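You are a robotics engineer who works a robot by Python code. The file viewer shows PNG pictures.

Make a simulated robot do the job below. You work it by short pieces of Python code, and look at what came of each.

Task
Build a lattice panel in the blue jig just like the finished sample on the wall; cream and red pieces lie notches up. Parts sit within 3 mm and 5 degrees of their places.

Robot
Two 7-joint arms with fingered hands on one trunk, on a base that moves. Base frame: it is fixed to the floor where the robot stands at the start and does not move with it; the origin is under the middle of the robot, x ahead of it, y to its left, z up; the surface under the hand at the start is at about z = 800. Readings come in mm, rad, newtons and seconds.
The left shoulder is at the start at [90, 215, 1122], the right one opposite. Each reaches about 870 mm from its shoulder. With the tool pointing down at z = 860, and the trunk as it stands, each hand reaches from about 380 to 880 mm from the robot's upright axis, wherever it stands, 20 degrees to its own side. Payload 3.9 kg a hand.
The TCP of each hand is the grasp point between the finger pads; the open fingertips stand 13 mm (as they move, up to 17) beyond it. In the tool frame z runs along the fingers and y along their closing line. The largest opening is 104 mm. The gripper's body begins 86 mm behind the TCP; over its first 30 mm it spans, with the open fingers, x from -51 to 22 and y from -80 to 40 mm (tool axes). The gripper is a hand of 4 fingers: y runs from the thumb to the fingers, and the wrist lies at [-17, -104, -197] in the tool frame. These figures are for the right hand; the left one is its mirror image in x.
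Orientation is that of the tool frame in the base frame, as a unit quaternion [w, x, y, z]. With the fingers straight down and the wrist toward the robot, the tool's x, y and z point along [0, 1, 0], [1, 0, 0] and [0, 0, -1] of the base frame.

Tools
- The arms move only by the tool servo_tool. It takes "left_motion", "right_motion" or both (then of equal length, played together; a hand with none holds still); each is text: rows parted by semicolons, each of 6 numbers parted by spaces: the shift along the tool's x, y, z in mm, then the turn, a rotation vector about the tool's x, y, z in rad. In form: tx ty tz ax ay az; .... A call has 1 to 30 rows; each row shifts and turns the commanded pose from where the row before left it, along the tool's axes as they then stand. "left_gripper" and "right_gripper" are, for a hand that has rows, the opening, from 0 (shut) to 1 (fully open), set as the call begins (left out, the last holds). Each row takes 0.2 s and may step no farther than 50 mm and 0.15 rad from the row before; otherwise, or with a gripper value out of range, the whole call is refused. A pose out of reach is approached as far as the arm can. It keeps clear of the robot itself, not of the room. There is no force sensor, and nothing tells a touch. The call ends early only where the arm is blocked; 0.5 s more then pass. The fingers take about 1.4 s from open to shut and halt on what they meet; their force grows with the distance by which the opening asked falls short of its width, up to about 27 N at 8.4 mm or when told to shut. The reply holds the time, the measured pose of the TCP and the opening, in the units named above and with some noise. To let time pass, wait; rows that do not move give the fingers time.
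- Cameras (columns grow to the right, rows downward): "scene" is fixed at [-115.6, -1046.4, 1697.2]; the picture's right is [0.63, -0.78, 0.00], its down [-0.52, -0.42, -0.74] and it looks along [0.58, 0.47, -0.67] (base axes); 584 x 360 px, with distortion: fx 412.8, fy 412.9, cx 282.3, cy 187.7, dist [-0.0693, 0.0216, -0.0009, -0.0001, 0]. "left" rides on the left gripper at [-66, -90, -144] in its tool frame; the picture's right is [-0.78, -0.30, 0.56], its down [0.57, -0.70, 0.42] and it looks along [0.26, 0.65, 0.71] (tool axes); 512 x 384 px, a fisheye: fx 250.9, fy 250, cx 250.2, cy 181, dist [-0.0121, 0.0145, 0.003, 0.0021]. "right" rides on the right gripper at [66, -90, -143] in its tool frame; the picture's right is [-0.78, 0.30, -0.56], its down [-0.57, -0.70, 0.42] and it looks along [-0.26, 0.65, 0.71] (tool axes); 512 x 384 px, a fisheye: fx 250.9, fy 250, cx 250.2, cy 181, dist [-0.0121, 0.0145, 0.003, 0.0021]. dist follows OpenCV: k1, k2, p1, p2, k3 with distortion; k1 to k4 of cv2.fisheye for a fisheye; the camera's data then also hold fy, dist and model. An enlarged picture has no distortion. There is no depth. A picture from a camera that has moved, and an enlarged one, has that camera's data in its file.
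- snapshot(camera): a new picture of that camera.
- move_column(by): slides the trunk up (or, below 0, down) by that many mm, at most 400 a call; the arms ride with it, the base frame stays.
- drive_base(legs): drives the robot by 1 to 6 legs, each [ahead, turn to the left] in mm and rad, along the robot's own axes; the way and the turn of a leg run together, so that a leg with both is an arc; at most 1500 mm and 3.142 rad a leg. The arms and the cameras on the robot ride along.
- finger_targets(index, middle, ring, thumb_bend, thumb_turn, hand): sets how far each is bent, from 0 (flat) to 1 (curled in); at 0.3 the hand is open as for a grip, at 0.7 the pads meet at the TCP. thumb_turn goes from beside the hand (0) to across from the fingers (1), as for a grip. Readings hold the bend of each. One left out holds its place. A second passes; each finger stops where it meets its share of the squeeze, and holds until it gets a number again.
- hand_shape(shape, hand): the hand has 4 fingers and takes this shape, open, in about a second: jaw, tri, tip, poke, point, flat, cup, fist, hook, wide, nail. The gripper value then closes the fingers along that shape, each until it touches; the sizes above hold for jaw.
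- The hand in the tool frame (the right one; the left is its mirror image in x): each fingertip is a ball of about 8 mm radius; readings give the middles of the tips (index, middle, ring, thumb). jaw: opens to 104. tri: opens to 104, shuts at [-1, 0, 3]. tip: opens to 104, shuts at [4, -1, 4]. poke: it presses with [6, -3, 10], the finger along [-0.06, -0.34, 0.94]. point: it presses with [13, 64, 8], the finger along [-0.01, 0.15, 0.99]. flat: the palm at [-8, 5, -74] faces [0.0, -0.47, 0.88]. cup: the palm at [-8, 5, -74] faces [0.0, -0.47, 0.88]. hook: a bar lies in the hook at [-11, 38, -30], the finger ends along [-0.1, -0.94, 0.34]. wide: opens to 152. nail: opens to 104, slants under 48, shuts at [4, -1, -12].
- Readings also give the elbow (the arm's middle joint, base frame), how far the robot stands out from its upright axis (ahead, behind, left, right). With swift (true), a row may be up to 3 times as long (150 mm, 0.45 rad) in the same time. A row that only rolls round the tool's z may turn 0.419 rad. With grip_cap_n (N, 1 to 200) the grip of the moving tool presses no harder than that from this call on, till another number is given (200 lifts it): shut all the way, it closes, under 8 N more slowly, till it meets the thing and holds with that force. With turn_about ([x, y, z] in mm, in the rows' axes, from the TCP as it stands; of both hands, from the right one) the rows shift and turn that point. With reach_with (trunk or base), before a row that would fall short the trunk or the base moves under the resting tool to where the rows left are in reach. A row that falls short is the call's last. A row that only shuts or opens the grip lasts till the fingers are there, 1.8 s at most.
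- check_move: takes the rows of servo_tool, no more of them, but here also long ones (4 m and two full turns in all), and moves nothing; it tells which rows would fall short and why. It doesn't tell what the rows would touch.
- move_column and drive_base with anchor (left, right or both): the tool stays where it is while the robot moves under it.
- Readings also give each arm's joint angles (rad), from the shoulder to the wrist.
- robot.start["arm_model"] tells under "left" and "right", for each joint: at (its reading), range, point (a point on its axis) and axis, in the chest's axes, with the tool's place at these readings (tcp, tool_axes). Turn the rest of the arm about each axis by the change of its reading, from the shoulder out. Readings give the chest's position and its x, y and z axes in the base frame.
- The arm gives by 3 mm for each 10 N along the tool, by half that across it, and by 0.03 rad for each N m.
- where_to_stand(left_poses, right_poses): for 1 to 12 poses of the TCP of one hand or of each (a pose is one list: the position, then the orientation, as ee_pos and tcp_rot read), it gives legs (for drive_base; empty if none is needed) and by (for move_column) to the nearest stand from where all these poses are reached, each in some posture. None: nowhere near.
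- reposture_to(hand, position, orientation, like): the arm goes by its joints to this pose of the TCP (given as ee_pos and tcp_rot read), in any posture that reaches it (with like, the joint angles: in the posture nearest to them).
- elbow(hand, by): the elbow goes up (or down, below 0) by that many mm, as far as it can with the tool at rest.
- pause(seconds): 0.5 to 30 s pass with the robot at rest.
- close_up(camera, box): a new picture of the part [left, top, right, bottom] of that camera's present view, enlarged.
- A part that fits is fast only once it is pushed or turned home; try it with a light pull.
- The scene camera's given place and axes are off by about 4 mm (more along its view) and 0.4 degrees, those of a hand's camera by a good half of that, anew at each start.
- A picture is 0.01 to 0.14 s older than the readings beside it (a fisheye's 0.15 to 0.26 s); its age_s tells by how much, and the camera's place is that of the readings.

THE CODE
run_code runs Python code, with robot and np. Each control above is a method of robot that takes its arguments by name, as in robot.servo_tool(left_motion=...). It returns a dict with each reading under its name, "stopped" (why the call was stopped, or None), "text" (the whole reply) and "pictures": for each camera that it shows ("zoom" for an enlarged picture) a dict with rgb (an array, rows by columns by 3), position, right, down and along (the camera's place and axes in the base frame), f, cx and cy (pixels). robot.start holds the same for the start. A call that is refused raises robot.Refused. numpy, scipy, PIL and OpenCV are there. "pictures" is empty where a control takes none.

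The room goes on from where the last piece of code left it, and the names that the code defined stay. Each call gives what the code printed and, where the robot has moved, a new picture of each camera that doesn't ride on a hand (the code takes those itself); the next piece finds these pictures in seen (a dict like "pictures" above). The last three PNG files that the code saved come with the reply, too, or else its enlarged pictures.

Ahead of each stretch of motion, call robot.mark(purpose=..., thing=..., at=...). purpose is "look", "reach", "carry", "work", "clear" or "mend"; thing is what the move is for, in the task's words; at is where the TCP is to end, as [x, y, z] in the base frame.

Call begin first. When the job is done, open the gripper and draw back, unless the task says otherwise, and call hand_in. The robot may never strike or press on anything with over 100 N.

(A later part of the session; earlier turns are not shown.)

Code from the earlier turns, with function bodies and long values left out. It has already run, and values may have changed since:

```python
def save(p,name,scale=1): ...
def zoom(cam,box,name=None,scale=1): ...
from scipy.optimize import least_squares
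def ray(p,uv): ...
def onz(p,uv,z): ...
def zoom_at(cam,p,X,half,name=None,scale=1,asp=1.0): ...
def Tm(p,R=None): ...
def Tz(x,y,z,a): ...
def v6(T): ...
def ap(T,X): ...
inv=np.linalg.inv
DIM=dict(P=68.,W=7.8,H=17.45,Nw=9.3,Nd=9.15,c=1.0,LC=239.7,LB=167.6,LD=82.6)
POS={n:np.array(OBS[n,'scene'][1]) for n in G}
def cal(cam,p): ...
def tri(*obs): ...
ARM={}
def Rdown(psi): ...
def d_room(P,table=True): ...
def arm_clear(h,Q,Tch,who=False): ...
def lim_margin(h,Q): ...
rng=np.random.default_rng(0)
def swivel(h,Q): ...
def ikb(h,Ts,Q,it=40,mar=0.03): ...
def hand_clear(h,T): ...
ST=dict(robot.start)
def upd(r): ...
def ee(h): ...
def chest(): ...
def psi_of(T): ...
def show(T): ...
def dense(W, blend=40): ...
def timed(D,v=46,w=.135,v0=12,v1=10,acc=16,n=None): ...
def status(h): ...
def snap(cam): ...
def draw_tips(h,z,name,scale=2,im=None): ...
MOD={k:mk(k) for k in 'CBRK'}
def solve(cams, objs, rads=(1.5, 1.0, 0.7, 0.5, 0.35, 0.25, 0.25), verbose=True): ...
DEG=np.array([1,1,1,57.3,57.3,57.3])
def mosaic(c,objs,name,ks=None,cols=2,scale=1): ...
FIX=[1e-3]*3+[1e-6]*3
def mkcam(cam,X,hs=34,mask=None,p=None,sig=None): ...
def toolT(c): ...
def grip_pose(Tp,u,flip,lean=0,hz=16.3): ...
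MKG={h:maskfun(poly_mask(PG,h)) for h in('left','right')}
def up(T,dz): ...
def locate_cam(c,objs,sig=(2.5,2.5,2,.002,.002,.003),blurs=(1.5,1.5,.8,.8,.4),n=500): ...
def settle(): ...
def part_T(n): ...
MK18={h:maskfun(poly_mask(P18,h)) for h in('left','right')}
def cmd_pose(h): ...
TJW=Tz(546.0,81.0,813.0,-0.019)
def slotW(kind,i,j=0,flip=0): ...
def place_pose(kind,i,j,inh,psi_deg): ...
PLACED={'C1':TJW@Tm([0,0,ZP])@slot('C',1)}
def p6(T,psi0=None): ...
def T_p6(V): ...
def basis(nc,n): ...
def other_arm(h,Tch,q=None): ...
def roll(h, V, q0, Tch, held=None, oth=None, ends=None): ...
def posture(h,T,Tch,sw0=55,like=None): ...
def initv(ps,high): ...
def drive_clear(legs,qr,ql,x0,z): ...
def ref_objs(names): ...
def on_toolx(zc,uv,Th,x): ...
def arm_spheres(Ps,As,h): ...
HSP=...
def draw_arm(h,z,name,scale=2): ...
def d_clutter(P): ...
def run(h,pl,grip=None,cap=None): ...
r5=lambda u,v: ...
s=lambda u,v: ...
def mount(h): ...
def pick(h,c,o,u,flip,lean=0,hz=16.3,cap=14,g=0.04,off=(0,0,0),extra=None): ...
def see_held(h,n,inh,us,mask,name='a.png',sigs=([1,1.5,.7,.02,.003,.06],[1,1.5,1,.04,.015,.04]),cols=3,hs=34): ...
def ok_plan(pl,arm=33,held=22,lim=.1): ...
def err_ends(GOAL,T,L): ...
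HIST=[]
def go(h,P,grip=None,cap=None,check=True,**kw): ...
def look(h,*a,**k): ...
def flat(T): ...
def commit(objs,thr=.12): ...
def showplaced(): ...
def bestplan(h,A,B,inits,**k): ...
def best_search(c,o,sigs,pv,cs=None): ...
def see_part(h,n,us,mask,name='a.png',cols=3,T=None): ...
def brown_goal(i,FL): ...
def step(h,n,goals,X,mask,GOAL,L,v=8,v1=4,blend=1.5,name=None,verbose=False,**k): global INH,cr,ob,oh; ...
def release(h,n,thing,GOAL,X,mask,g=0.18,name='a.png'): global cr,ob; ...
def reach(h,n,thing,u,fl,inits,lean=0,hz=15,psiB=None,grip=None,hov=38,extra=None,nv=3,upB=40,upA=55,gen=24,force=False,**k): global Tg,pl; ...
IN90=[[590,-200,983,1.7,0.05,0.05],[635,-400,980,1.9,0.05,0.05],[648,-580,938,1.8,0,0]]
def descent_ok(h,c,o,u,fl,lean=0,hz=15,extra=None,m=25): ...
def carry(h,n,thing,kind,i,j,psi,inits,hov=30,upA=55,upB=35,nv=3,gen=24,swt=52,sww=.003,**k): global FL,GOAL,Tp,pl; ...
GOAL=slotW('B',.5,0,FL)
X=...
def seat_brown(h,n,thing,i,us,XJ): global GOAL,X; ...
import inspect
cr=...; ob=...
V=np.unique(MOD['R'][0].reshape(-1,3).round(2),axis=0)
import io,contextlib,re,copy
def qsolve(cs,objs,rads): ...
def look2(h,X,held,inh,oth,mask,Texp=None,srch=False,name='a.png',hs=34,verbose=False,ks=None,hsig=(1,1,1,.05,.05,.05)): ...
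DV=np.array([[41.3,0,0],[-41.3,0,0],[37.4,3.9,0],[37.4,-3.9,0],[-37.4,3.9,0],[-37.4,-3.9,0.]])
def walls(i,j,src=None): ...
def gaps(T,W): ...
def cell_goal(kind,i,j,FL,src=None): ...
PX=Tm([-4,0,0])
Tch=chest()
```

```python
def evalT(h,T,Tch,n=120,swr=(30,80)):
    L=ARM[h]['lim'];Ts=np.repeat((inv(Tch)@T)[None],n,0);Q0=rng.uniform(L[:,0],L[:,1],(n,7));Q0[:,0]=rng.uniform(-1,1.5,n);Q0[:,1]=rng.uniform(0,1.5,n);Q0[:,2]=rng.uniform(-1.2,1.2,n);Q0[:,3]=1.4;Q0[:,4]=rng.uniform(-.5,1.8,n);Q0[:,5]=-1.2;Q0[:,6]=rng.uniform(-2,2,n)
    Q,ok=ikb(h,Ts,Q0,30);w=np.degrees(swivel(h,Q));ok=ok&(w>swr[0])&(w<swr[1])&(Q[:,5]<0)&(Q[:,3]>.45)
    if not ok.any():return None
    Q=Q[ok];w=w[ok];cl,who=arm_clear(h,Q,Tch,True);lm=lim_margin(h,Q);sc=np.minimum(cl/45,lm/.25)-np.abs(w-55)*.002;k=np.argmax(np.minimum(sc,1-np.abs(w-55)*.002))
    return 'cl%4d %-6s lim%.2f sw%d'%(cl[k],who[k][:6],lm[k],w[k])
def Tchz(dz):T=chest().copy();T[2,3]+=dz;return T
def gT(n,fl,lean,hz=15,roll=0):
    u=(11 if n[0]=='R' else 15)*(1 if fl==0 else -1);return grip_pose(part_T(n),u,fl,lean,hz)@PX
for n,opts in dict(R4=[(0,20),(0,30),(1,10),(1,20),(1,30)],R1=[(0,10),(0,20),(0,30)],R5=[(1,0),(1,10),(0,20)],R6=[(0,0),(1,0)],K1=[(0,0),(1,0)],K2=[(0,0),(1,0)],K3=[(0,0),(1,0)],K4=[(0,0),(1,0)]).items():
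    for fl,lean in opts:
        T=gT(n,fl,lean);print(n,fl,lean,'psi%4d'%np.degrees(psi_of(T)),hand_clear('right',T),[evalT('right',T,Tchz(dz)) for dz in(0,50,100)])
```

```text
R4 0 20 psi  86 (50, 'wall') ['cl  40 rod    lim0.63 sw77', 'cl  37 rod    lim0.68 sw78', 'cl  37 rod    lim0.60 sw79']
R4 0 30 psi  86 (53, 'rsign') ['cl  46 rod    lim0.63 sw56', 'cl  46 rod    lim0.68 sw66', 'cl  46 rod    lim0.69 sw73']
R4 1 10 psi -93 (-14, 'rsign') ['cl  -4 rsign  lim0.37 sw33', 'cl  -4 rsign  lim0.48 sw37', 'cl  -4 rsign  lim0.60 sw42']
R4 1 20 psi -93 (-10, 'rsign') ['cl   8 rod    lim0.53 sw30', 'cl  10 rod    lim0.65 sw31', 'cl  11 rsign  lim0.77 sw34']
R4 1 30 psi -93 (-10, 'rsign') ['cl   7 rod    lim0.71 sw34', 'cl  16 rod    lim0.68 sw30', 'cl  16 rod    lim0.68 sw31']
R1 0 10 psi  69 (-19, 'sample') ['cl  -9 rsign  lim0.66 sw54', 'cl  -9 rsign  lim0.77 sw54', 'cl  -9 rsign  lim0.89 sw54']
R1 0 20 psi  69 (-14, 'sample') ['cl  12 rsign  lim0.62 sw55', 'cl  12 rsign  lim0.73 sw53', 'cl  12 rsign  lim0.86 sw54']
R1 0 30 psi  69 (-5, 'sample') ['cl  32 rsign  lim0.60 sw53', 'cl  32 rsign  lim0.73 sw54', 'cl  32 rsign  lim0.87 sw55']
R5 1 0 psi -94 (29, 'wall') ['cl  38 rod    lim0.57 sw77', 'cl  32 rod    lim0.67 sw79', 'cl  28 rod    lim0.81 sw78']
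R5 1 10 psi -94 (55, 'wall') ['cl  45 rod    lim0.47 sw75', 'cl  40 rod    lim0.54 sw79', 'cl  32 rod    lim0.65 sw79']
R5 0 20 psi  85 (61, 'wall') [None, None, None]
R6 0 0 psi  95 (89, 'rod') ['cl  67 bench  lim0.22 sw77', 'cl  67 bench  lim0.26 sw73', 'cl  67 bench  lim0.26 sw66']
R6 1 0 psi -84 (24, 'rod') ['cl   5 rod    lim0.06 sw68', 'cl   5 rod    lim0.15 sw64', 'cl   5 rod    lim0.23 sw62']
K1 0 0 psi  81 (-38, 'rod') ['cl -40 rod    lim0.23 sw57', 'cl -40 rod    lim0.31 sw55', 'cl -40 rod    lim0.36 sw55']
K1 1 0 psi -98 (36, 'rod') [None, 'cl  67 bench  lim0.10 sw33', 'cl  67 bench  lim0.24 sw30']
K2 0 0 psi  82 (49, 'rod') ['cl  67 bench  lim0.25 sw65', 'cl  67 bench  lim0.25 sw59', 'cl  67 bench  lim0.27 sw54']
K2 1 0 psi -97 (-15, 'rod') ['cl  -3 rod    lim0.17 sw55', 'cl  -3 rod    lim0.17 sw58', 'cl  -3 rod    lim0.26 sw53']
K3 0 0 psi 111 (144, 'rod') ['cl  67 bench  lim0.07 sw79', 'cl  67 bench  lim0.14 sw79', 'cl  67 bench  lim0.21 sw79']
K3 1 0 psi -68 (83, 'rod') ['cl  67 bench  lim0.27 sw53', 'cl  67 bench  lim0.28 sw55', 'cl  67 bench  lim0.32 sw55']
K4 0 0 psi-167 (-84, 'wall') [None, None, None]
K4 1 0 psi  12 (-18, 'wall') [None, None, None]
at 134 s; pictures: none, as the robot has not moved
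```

```python
for P in([748,-187,820],[748,-187,860],[748,-187,900],[748,-187,940],[748,-187,1000],[700,-187,900],[780,-187,900],[748,-140,900],[748,-240,900],[748,-280,950]):
    d=d_room(np.array([P],float));print(P,{k:int(v[0]) for k,v in d.items() if v[0]<150})
T=gT('R1',0,20);Ps=ap(T,HSP[:,:3]);d=d_room(Ps);print(np.c_[Ps,d['sample']-HSP[:,3],d['rsign']-HSP[:,3]].round())
pL=snap('left');save(pL,'a.png',2);pR=snap('right');save(pR,'b.png',2);z=zoom('scene',[180,20,330,200],'c.png',2)
```

```text
[748, -187, 820] {'rsign': 108, 'sample': 72, 'wall': 120, 'bench': 0}
[748, -187, 860] {'rsign': 97, 'sample': 40, 'wall': 120, 'bench': 0}
[748, -187, 900] {'rsign': 90, 'sample': 33, 'wall': 120, 'bench': 40}
[748, -187, 940] {'rsign': 87, 'sample': 44, 'wall': 120, 'bench': 80}
[748, -187, 1000] {'rsign': 90, 'sample': 59, 'wall': 120, 'bench': 140}
[700, -187, 900] {'rsign': 88, 'sample': 80, 'bench': 40}
[780, -187, 900] {'rsign': 102, 'sample': 2, 'wall': 88, 'bench': 40}
[748, -140, 900] {'rsign': 136, 'sample': 34, 'wall': 121, 'bench': 40}
[748, -240, 900] {'rsign': 42, 'sample': 53, 'wall': 119, 'bench': 40}
[748, -280, 950] {'rsign': 2, 'sample': 94, 'wall': 118, 'bench': 90}
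[[ 759. -178.  813.   66.  114.]
 [ 775. -184.  820.   58.  117.]
 [ 759. -163.  827.   51.  120.]
 [ 777. -170.  833.   41.  121.]
 [ 785. -179.  865.    8.  107.]
 [ 749. -155.  860.   25.  112.]
 [ 769. -163.  868.    5.  111.]
 [ 782. -172.  889.  -14.  103.]
 [ 756. -206.  816.   64.   90.]
 [ 745. -212.  839.   47.   68.]
 [ 728. -224.  871.   40.   36.]
 [ 736. -166.  900.   21.   85.]
 [ 764. -177.  911.   -3.   79.]
 [ 719. -199.  911.   38.   49.]
 [ 747. -210.  922.   16.   40.]
 [ 707. -233.  917.   59.   18.]
 [ 730. -242.  929.   47.    6.]
 [ 709. -238.  955.   52.    8.]
 [ 625. -236.  930.  142.   81.]
 [ 649. -245.  952.  130.   70.]]
at 134 s; pictures: a.png, b.png, c.png
```

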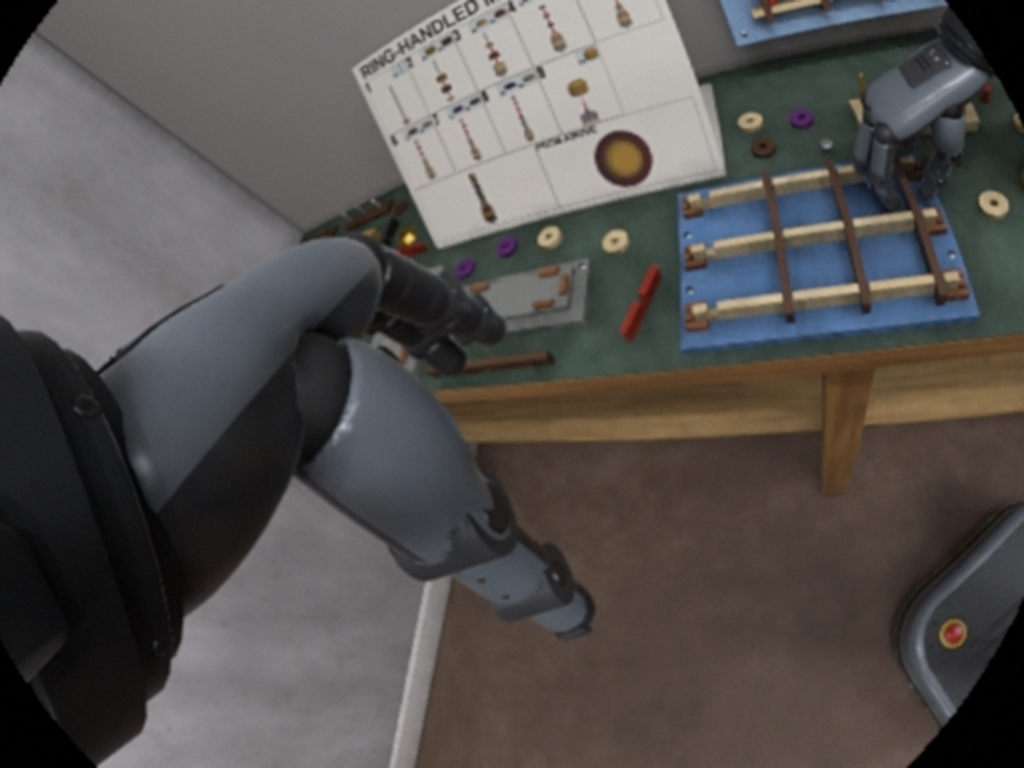

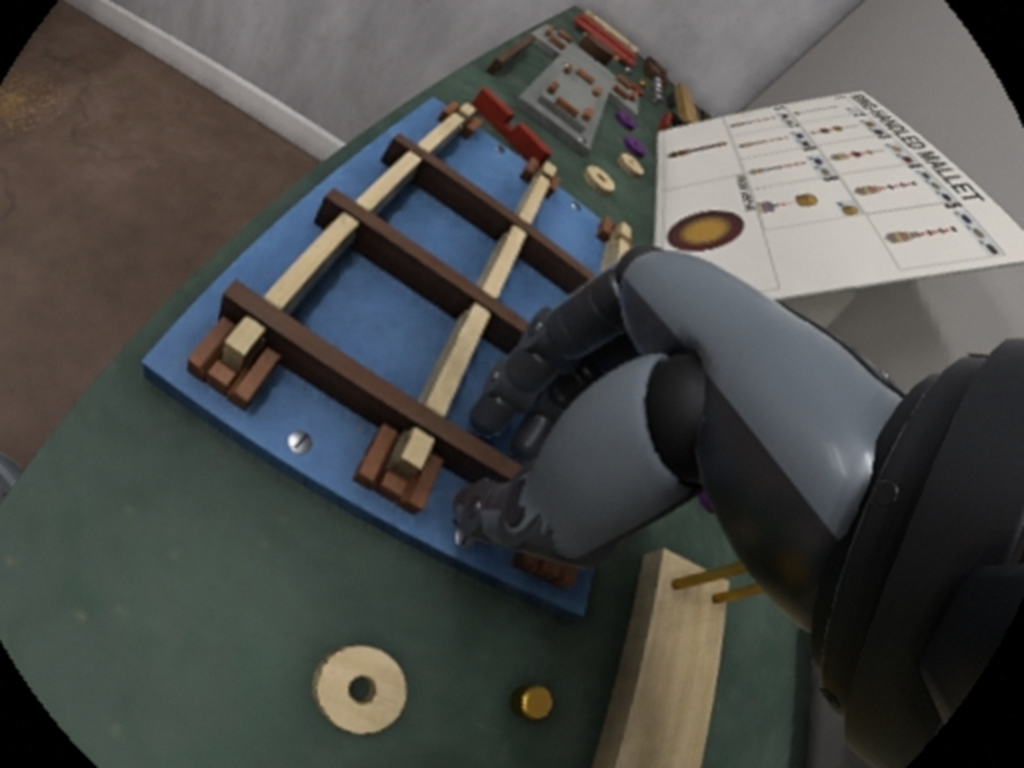

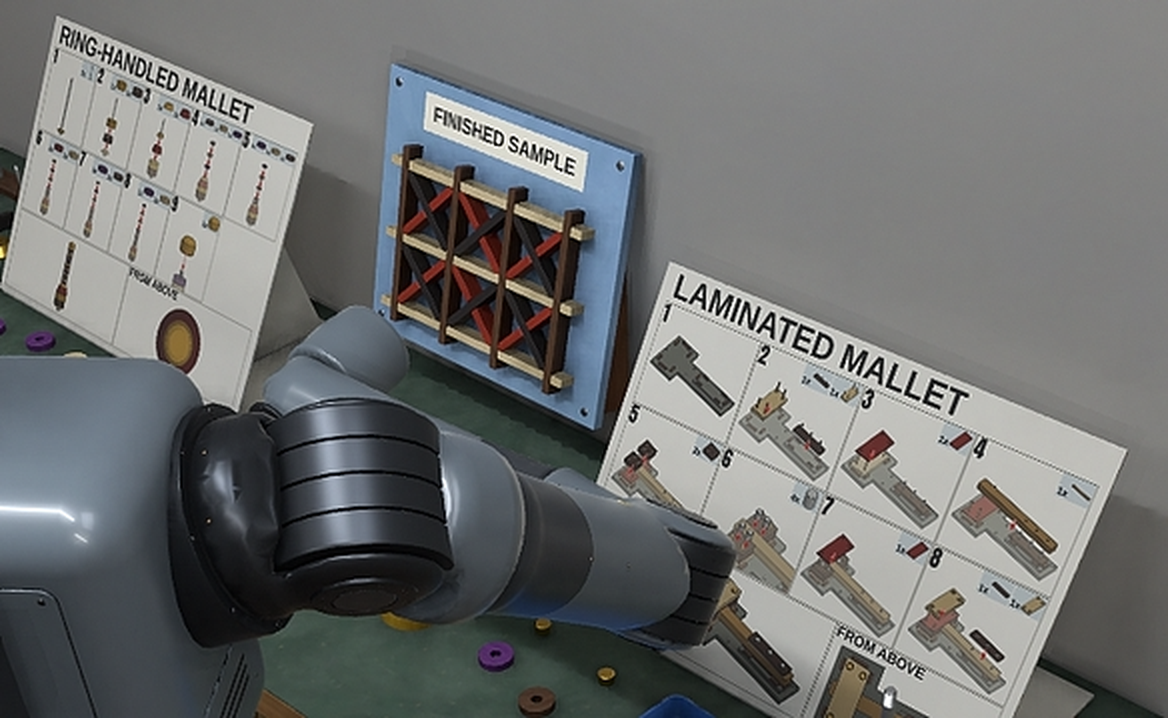

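```python
for kind in'RK':
  for i in(-.5,.5):
    for j in(-1,0):
        out=[]
        for fl in(0,1):
            for lean in(0,30):
                T=grip_pose(slotW(kind,i,j,fl),11,0,lean,15)@PX;out.append(('psi%d l%d'%(np.degrees(psi_of(T)),lean),evalT('right',T,chest(),swr=(35,75))))
        print(kind,i,j,out)
```

```text
R -0.5 -1 [('psi43 l0', 'cl  76 bench  lim0.59 sw56'), ('psi43 l30', 'cl  69 bench  lim0.23 sw70'), ('psi-136 l0', 'cl  79 bench  lim0.10 sw73'), ('psi-136 l30', 'cl  68 bench  lim0.25 sw66')]
R -0.5 0 [('psi133 l0', 'cl  79 bench  lim0.67 sw54'), ('psi133 l30', 'cl  68 bench  lim0.83 sw55'), ('psi-46 l0', 'cl  79 bench  lim0.07 sw70'), ('psi-46 l30', None)]
R 0.5 -1 [('psi43 l0', 'cl  73 bench  lim0.69 sw54'), ('psi43 l30', 'cl  68 bench  lim0.32 sw54'), ('psi-136 l0', None), ('psi-136 l30', None)]
R 0.5 0 [('psi133 l0', 'cl  79 bench  lim0.64 sw56'), ('psi133 l30', 'cl  68 bench  lim0.88 sw55'), ('psi-46 l0', 'cl  79 bench  lim0.18 sw74'), ('psi-46 l30', None)]
K -0.5 -1 [('psi133 l0', 'cl  79 bench  lim0.78 sw54'), ('psi133 l30', 'cl  68 bench  lim0.58 sw55'), ('psi-46 l0', None), ('psi-46 l30', None)]
K -0.5 0 [('psi43 l0', 'cl  79 bench  lim0.64 sw55'), ('psi43 l30', 'cl  69 bench  lim0.31 sw56'), ('psi-136 l0', None), ('psi-136 l30', None)]
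K 0.5 -1 [('psi133 l0', 'cl  79 bench  lim0.73 sw54'), ('psi133 l30', 'cl  68 bench  lim0.71 sw55'), ('psi-46 l0', None), ('psi-46 l30', None)]
K 0.5 0 [('psi43 l0', 'cl  79 bench  lim0.74 sw53'), ('psi43 l30', 'cl  68 bench  lim0.43 sw55'), ('psi-136 l0', None), ('psi-136 l30', None)]
at 134 s; pictures: none, as the robot has not moved
```

```python
for lean in(10,15,20,25):print(lean,evalT('right',gT('R5',1,lean),chest(),swr=(45,62)),evalT('right',gT('R5',1,lean),chest(),swr=(45,70)),evalT('right',grip_pose(slotW('R',.5,-1,1),-11,1,lean,15)@PX,chest()),show(grip_pose(slotW('R',.5,-1,1),-11,1,lean,15)))
A=cmd_pose('right');B=Tm(A[:3,3]+[5,-12,62],Rdown(np.radians(84)))
robot.mark(purpose='clear',thing='third brown bar',at=[float(v) for v in B[:3,3]])
go('right',timed(dense([A,up(A,25),B],10),v=30,v0=8,v1=10))
r=upd(robot.hand_shape(shape='tip',hand='right'));print(ST['right_fingertips']);status('right')
pR=snap('right');draw_tips('right',zoom('right',[0,0,512,384]),'b.png') if False else save(pR,'b.png',2)
pL=snap('left');zoom_at('left',pL,ap(ee('right'),[0,0,-50]),48,'a.png',2);
```

```text
10 cl  32 rod    lim0.59 sw61 cl  40 rod    lim0.52 sw69 cl  71 bench  lim0.67 sw54 [586.79,3.97,828.74] psi 43.91 tilt 0.00,10.00
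15 cl  35 rod    lim0.55 sw61 cl  33 rod    lim0.57 sw59 cl  68 bench  lim0.66 sw54 [587.01,3.73,828.67] psi 43.91 tilt 0.00,15.00
20 cl  36 rod    lim0.52 sw61 cl  42 rod    lim0.46 sw67 cl  62 bench  lim0.66 sw54 [587.23,3.51,828.57] psi 43.91 tilt 0.00,20.00
25 cl  38 rod    lim0.51 sw60 cl  44 bench  lim0.42 sw69 cl  55 bench  lim0.66 sw54 [587.44,3.28,828.44] psi 43.91 tilt 0.00,25.00
right [576.10,-35.40,891.10] psi 84.38 tilt -0.01,-0.23 gap 16.3 q [ 0.656  0.764 -0.833  2.028  0.817 -1.148  0.33 ] sw [59.] chest [125.9, -336.1, 1179.2] t 134.9
[[11.8, 56.9, 2.9], [-11.1, -3.9, -41.5], [-29.8, -7.4, -53.7], [0.0, -58.7, 2.1]]
right [576.40,-35.30,890.90] psi 84.38 tilt -0.01,-0.11 gap 99.2 q [ 0.658  0.764 -0.833  2.026  0.819 -1.148  0.33 ] sw [59.] chest [126.0, -336.2, 1179.2] t 135.8
at 136 s; pictures: scene, b.png, a.png
```

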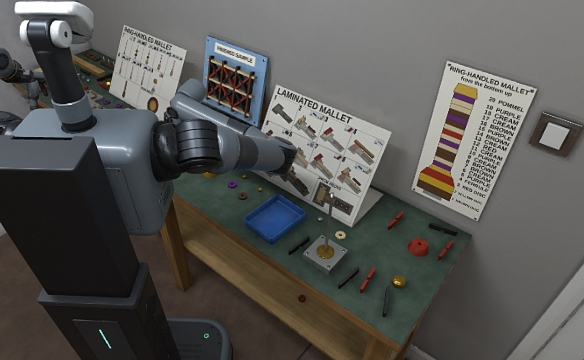

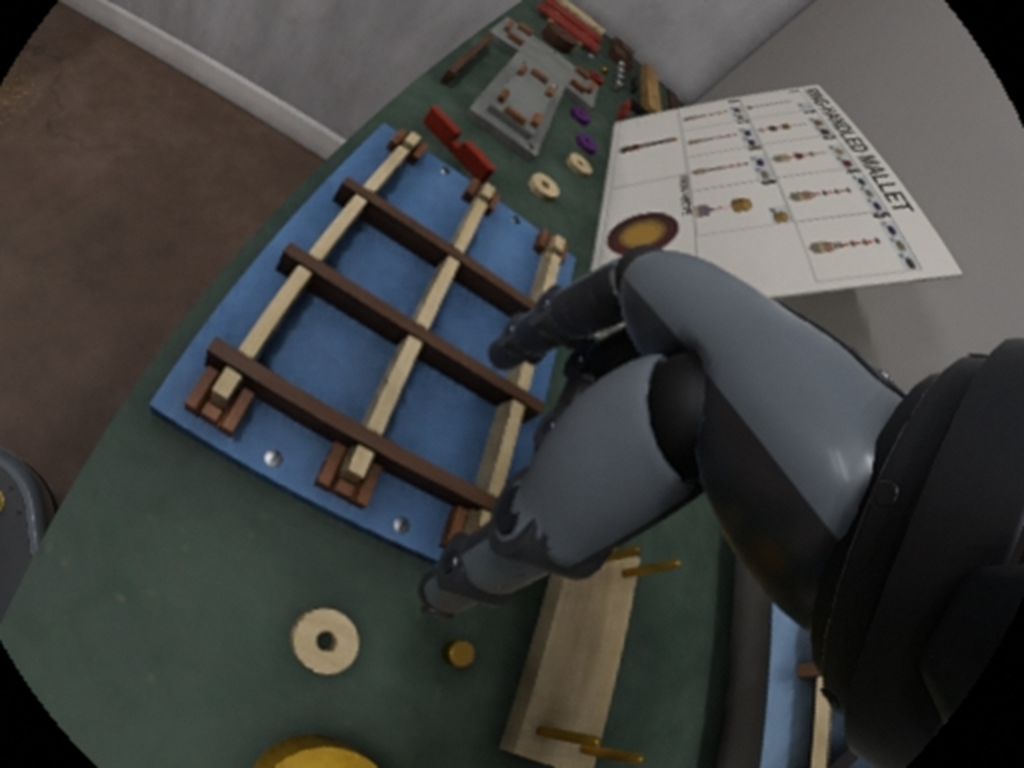

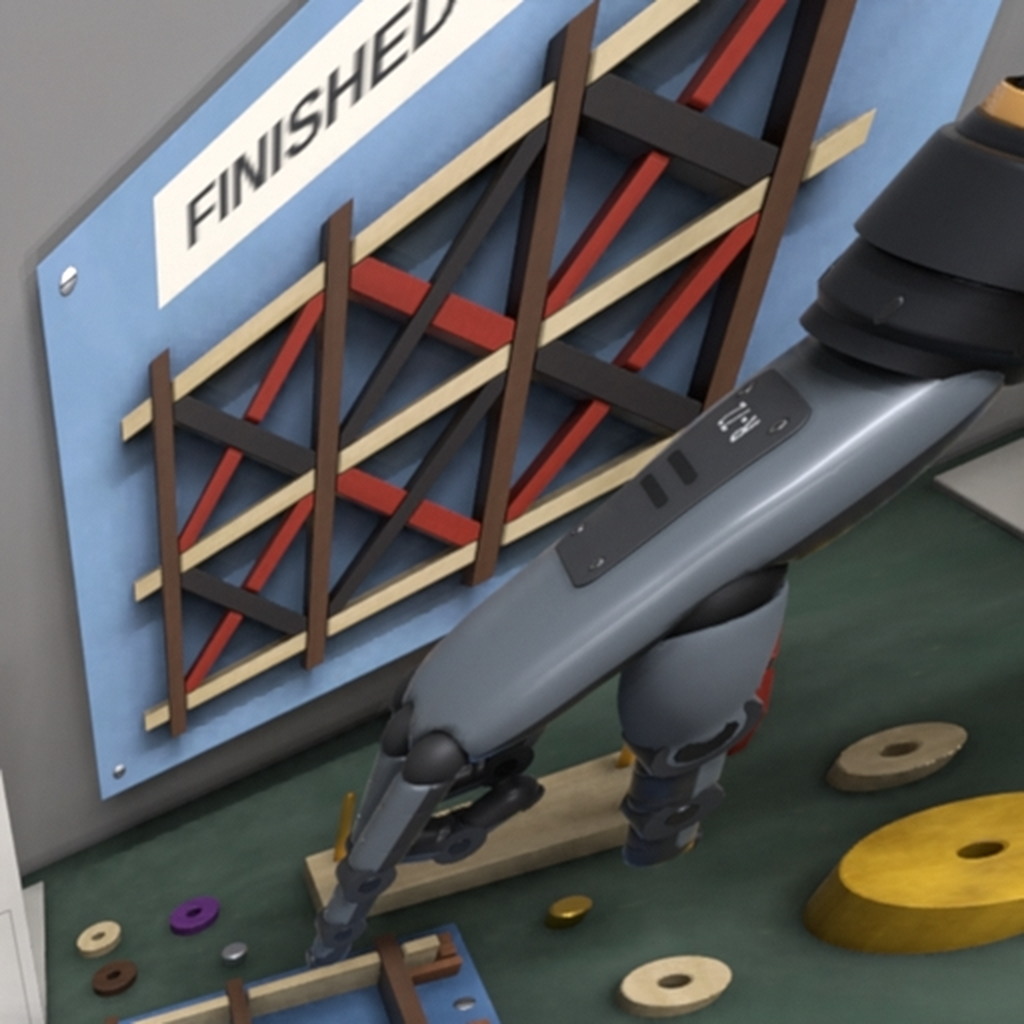

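```python
def EX(h,th=20):
    s=1 if h=='right' else -1
    return Tm([0,0,3.8])@inv(Tz(3.8*s,0,3.8,-s*np.radians(th)))
HSP0=HSP.copy()
HSP[1]=[-11,-4,-41,9];HSP[3]=[-11,22,-28,11]
def gT(n,fl,lean,hz=15,u=None,h='right',roll=0):
    if u is None:u=(11 if n[0]=='R' else 15)*(1 if fl==0 else -1)*(1 if h=='right' else -1)
    return grip_pose(part_T(n),u,fl,lean,hz)@EX(h)
T=gT('R6',0,0);print(ap(inv(part_T('R6'))@T,[[7.7,9,3.8],[0,-9,3.8]]))
for n,opts in dict(R4=[(0,10),(0,20),(0,30)],R1=[(0,20),(0,30),(0,40)],R5=[(1,0),(1,10),(1,20),(0,10),(0,20),(0,30)],R6=[(0,0),(1,0)],K1=[(0,0),(1,0)],K2=[(0,0),(1,0)],K3=[(0,0),(1,0)],K4=[(1,0),(1,20),(1,-20)]).items():
    for fl,lean in opts:
        T=gT(n,fl,lean);print(n,fl,lean,'psi%4d'%np.degrees(psi_of(T)),hand_clear('right',T),[evalT('right',T,Tchz(dz),swr=(35,68)) for dz in(0,100)])
for kind in'RK':
  for i in(-.5,.5):
    for j in(-1,0):
        out=[]
        for fl in(0,1):
            for lean in(-15,0,25):
                T=grip_pose(slotW(kind,i,j,fl),11,0,lean,15)@EX('right')
                if psi_of(T)>0:out.append(('psi%d l%d'%(np.degrees(psi_of(T)),lean),evalT('right',T,chest(),swr=(35,75))))
        print(kind,i,j,out)
```

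```text
[[10.413  9.791 11.2  ]
 [11.493 -9.757 11.2  ]]
R4 0 10 psi  66 (34, 'wall') ['cl  34 rod    lim0.66 sw67', 'cl  29 rod    lim0.62 sw67']
R4 0 20 psi  67 (46, 'wall') ['cl  45 rod    lim0.68 sw54', 'cl  40 rod    lim0.80 sw67']
R4 0 30 psi  68 (55, 'rsign') ['cl  43 bench  lim0.62 sw55', 'cl  43 bench  lim0.74 sw63']
R1 0 20 psi  50 (-14, 'sample') ['cl  30 rsign  lim0.61 sw55', 'cl  30 rsign  lim0.89 sw55']
R1 0 30 psi  51 (-4, 'sample') ['cl  36 bench  lim0.63 sw53', 'cl  37 bench  lim0.89 sw35']
R1 0 40 psi  53 (6, 'sample') ['cl   9 bench  lim0.69 sw45', 'cl  10 bench  lim0.96 sw67']
R5 1 0 psi-114 (3, 'wall') ['cl  -4 rod    lim0.48 sw67', 'cl  18 rod    lim0.48 sw65']
R5 1 10 psi-114 (30, 'wall') ['cl  26 rod    lim0.55 sw65', 'cl  11 rod    lim0.80 sw65']
R5 1 20 psi-113 (59, 'wall') ['cl  36 rod    lim0.54 sw67', 'cl  16 rod    lim0.73 sw63']
R5 0 10 psi  65 (45, 'wall') [None, None]
R5 0 20 psi  66 (57, 'wall') [None, None]
R5 0 30 psi  68 (67, 'wall') [None, None]
R6 0 0 psi  75 (89, 'rod') ['cl  67 bench  lim0.25 sw62', 'cl  67 bench  lim0.31 sw55']
R6 1 0 psi-104 (30, 'rod') ['cl -25 rod    lim0.13 sw67', 'cl -22 rod    lim0.23 sw67']
K1 0 0 psi  61 (-30, 'rod') ['cl -26 rod    lim0.14 sw54', 'cl -26 rod    lim0.29 sw55']
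K1 1 0 psi-118 (44, 'rod') [None, 'cl  67 bench  lim0.06 sw63']
K2 0 0 psi  62 (50, 'rod') ['cl  67 bench  lim0.30 sw54', 'cl  67 bench  lim0.43 sw54']
K2 1 0 psi-117 (-4, 'rod') ['cl -40 rod    lim0.07 sw55', 'cl -40 rod    lim0.29 sw54']
K3 0 0 psi  91 (153, 'rod') ['cl  67 bench  lim0.09 sw67', 'cl  67 bench  lim0.22 sw65']
K3 1 0 psi -88 (97, 'rod') ['cl  43 rod    lim0.23 sw56', 'cl  45 rod    lim0.35 sw53']
K4 1 0 psi  -7 (-12, 'wall') ['cl  11 rod    lim0.69 sw64', None]
K4 1 20 psi  -6 (-16, 'wall') [None, None]
K4 1 -20 psi  -6 (-8, 'wall') ['cl  39 rod    lim0.62 sw66', 'cl  11 rod    lim0.78 sw60']
R -0.5 -1 [('psi24 l-15', 'cl  71 bench  lim0.58 sw55'), ('psi23 l0', 'cl  75 bench  lim0.36 sw55'), ('psi25 l25', 'cl  63 bench  lim0.12 sw74')]
R -0.5 0 [('psi114 l-15', 'cl  75 bench  lim0.63 sw54'), ('psi113 l0', 'cl  79 bench  lim0.75 sw54'), ('psi115 l25', 'cl  62 bench  lim0.81 sw54')]
R 0.5 -1 [('psi24 l-15', 'cl  75 bench  lim0.69 sw55'), ('psi23 l0', 'cl  76 bench  lim0.47 sw54'), ('psi25 l25', 'cl  62 bench  lim0.23 sw72')]
R 0.5 0 [('psi114 l-15', 'cl  75 bench  lim0.56 sw55'), ('psi113 l0', 'cl  79 bench  lim0.74 sw54'), ('psi115 l25', 'cl  62 bench  lim0.89 sw54')]
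K -0.5 -1 [('psi114 l-15', 'cl  75 bench  lim0.75 sw55'), ('psi113 l0', 'cl  79 bench  lim0.78 sw54'), ('psi115 l25', 'cl  62 bench  lim0.57 sw55')]
K -0.5 0 [('psi24 l-15', 'cl  75 bench  lim0.64 sw55'), ('psi23 l0', 'cl  79 bench  lim0.43 sw55'), ('psi25 l25', 'cl  63 bench  lim0.24 sw73')]
K 0.5 -1 [('psi114 l-15', 'cl  75 bench  lim0.71 sw55'), ('psi113 l0', 'cl  79 bench  lim0.90 sw54'), ('psi115 l25', 'cl  62 bench  lim0.68 sw55')]
K 0.5 0 [('psi24 l-15', 'cl  75 bench  lim0.74 sw54'), ('psi23 l0', 'cl  79 bench  lim0.54 sw54'), ('psi25 l25', 'cl  62 bench  lim0.32 sw55')]
at 136 s; pictures: none, as the robot has not moved
```

```python
INl=[[[590,-200,960,1.4,.05,.15],[650,-420,980,1.4,.05,.25],[700,-650,950,1.3,0,.3]],[[590,-200,960,1.4,.05,-.15],[650,-420,980,1.4,.05,-.25],[700,-650,950,1.3,0,-.3]],IN90]
ok=reach('right','R4','first red diagonal',11,0,INl,lean=22,hz=15,grip=0.18,extra=EX('right'),upA=10,swt=55,sww=.002)
if ok:
    print(ST['right_fingertips']);c,o=see_part('right','R4',(-30,-5,20),MK18['right']);pR=snap('right');draw_tips('right',pR,'b.png') if False else save(pR,'b.png',2)
```

```text
[774.66,-785.84,817.90] psi 67.41 tilt -7.28,-20.76 (48, 'wall')
[np.float64(14.9), np.float64(14.7), np.float64(14.8)]
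cost 14.7 rows 23 arm 45 hand 40 clut 51 self 190 lim 0.27(j6) err 0.028 sw 55 zmax 986 tilt 21 [-0.485  0.832  0.924  1.269  1.647 -1.292 -1.667] [[657.81, -241.52, 986.26, 1.91, 0.19, -0.02], [667.38, -492.78, 987.08, 1.78, 0.07, -0.0], [650.87, -750.99, 977.49, 1.49, -0.04, -0.05]]
right [775.60,-786.30,854.70] psi 67.15 tilt -7.42,-20.98 gap 18.6 q [-0.487  0.827  1.009  1.349  1.604 -1.363 -1.585] sw [50.] chest [125.0, -338.5, 1176.1] t 141.0
predicted q [-0.53   0.854  0.975  1.345  1.662 -1.323 -1.591] sw [55.]
[[8.5, 16.2, 4.6], [-11.0, -4.5, -45.5], [-29.8, -7.4, -53.7], [-0.5, -18.0, 3.6]]
scores [731. 731. 731.]
R4 d [ 0.11  0.04 -0.27  0.02 -0.03 -0.05] sd [0.98 0.99 0.91 0.05 0.05 0.08]  | n513 med 0.049
cam right [ 0.05 -0.02 -0.04 -0.01 -0.04  0.  ]
R4 [ 762.046 -784.264  802.199    0.      -0.001   -0.069] moved [ 0.199 -0.588  0.356  0.02  -0.045 -0.04 ]
at 142 s; pictures: scene, a.png, b.png
```

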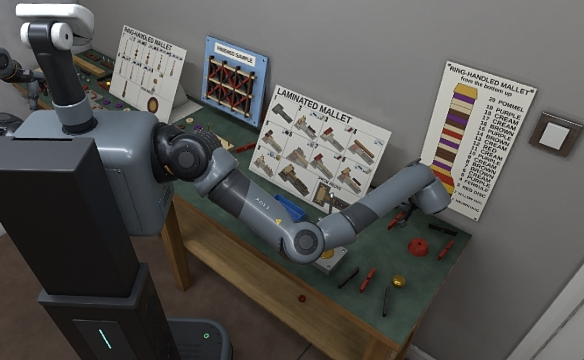

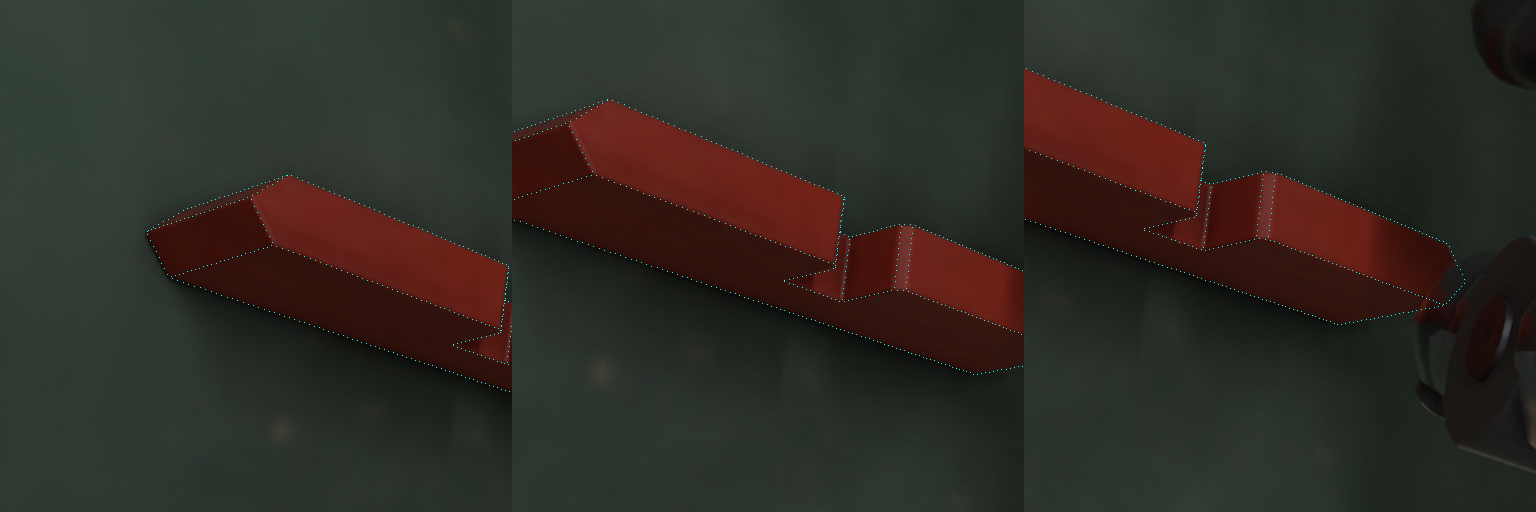

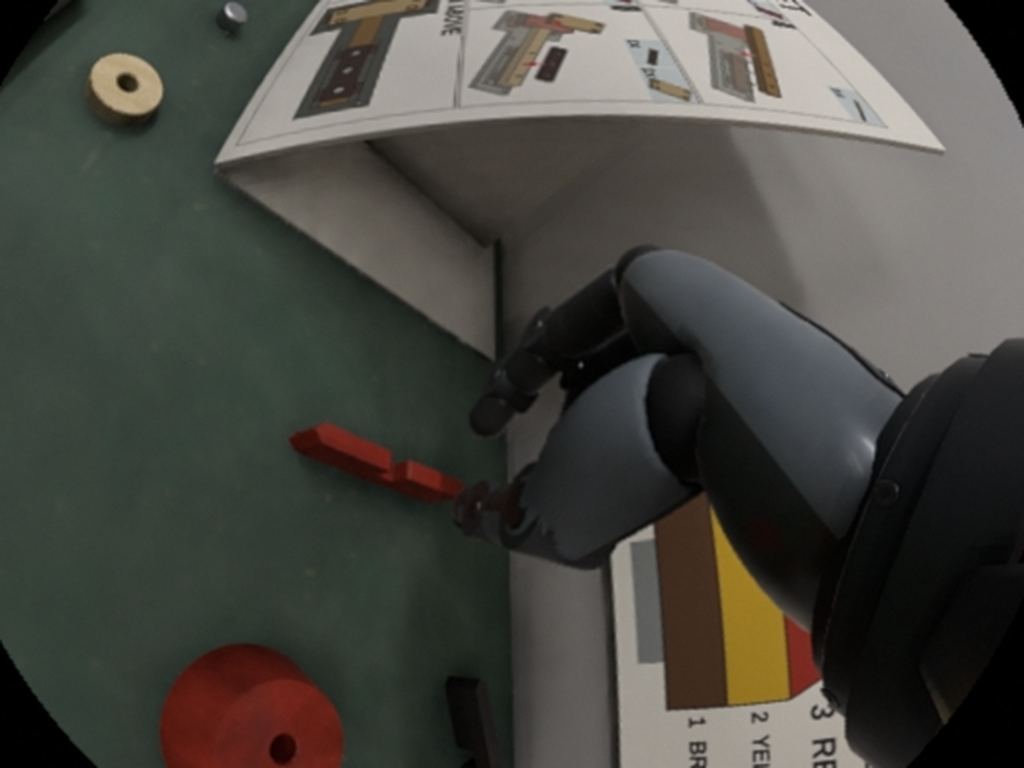

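```python
Rw=cal('right',pR) if len(inspect.signature(cal).parameters)==2 else None
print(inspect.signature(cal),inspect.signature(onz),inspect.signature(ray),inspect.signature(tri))
zw=zoom('right',[205,256,333,384],'b.png',2);zw2=zoom('right',[200,110,328,238],'c.png',2);TW4=ee('right').copy()
if descent_ok('right',c,o,12,0,22,15,EX('right')):
    inh0=pick('right',c,o,12,0,22,hz=15,cap=9,g=0.0,extra=EX('right'))
    c,o,INH=see_held('right','R4',inh0,(-32,-10,8),MKG['right'],sigs=([1,1.5,.7,.02,.003,.06],[1,1.5,1,.04,.015,.15],[1,1.5,1,.06,.015,.06]))
```

```text
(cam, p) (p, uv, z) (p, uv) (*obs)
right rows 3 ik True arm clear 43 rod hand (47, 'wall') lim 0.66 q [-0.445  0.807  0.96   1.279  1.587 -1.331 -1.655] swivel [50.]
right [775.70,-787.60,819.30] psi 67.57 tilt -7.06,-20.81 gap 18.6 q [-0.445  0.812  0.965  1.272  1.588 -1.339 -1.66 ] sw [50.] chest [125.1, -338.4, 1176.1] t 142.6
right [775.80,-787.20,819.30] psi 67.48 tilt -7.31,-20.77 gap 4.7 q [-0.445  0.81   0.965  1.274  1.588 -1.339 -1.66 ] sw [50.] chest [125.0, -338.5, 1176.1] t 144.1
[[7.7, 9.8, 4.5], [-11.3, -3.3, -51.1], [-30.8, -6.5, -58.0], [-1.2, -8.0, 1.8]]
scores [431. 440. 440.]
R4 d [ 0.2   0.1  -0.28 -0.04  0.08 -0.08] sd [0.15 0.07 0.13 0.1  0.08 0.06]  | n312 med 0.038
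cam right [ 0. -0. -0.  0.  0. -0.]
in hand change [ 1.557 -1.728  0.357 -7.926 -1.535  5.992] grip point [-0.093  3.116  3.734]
at 144 s; pictures: scene, b.png, c.png, a.png
```

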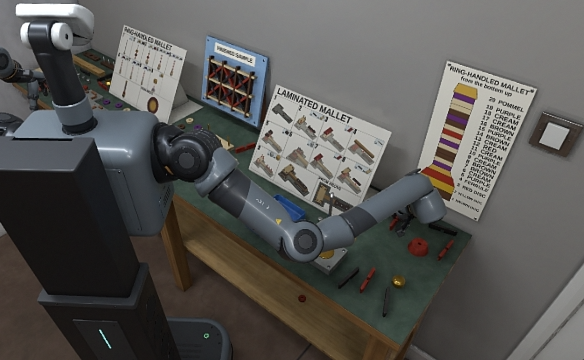

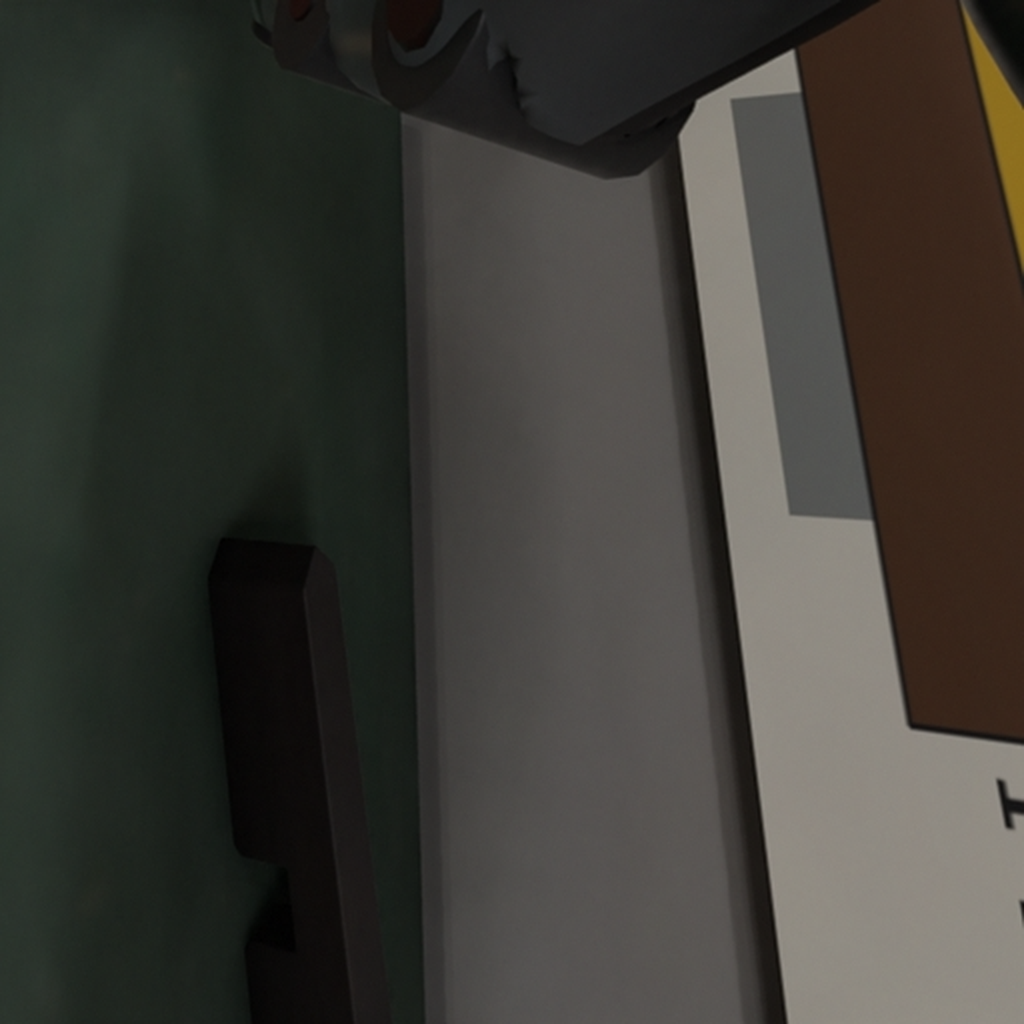

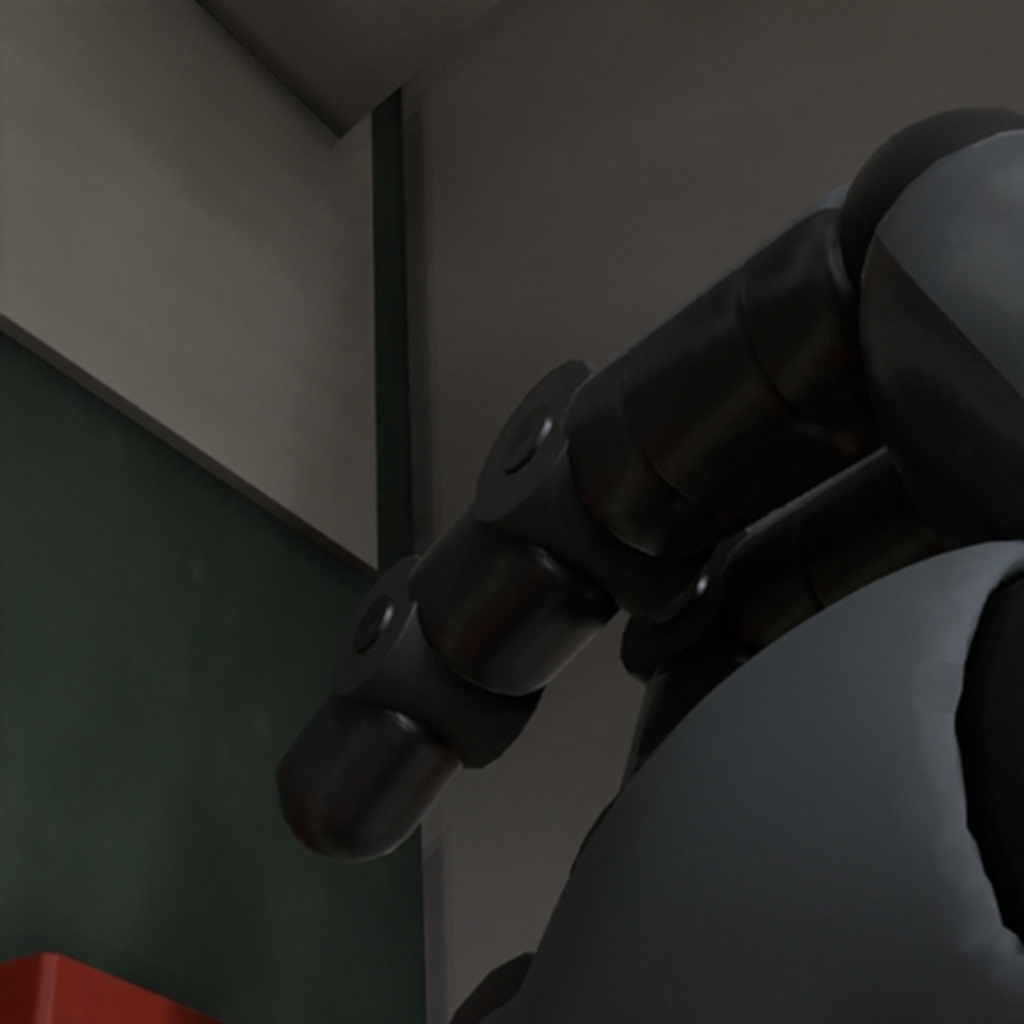

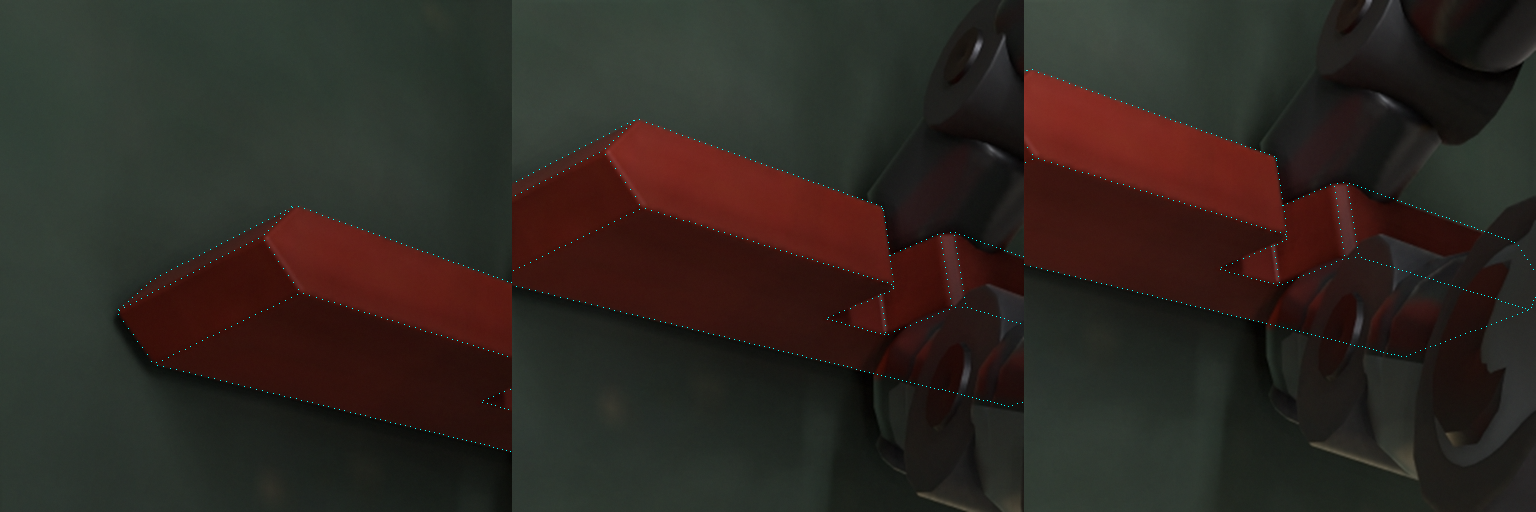

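```python
ft=np.array(ST['right_fingertips'])[[0,3]];print('balls in part frame',ap(inv(INH),ft).round(1))
A=cmd_pose('right')
robot.mark(purpose='carry',thing='first red diagonal',at=[float(v) for v in place_pose('R',.5,0,INH,112)[0][:3,3]])
go('right',timed(dense([A,up(A,16)]),v=10,v0=5,v1=6));settle()
c,o,INH2=see_held('right','R4',INH,(-32,-10,8),MKG['right'],sigs=([.5,.7,.7,.02,.02,.02],[1,1.5,1,.04,.08,.05],[1,1.5,1,.06,.2,.06]))
ft=np.array(ST['right_fingertips'])[[0,3]];print(ft,'balls in part frame',ap(inv(INH2),ft).round(1),v6(o['T'])*DEG)
```

```text
balls in part frame [[ 11.8   9.6  11.3]
 [ 10.9 -10.4  11.9]]
right [774.90,-784.90,834.70] psi 67.61 tilt -7.28,-20.76 gap 3.3 q [-0.463  0.815  0.983  1.314  1.592 -1.353 -1.621] sw [50.] chest [125.1, -338.6, 1176.1] t 145.2
scores [465. 464. 464.]
R4 d [ 0.05  0.2  -0.45  0.09  0.49  0.14] sd [0.14 0.06 0.11 0.1  0.07 0.06]  | n317 med 0.019
cam right [ 0. -0. -0. -0.  0. -0.]
in hand change [ 0.04   0.52  -0.739  0.394  0.434 -0.271] grip point [1.333 2.722 4.122]
[[ 7.7  9.8  4.5]
 [-0.4 -8.   2.5]] balls in part frame [[ 11.7   9.2  12.1]
 [ 10.4 -10.4  11.9]] [ 763.617 -784.853  818.155   -7.624   -0.856    1.868]
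at 146 s; pictures: scene, a.png
```

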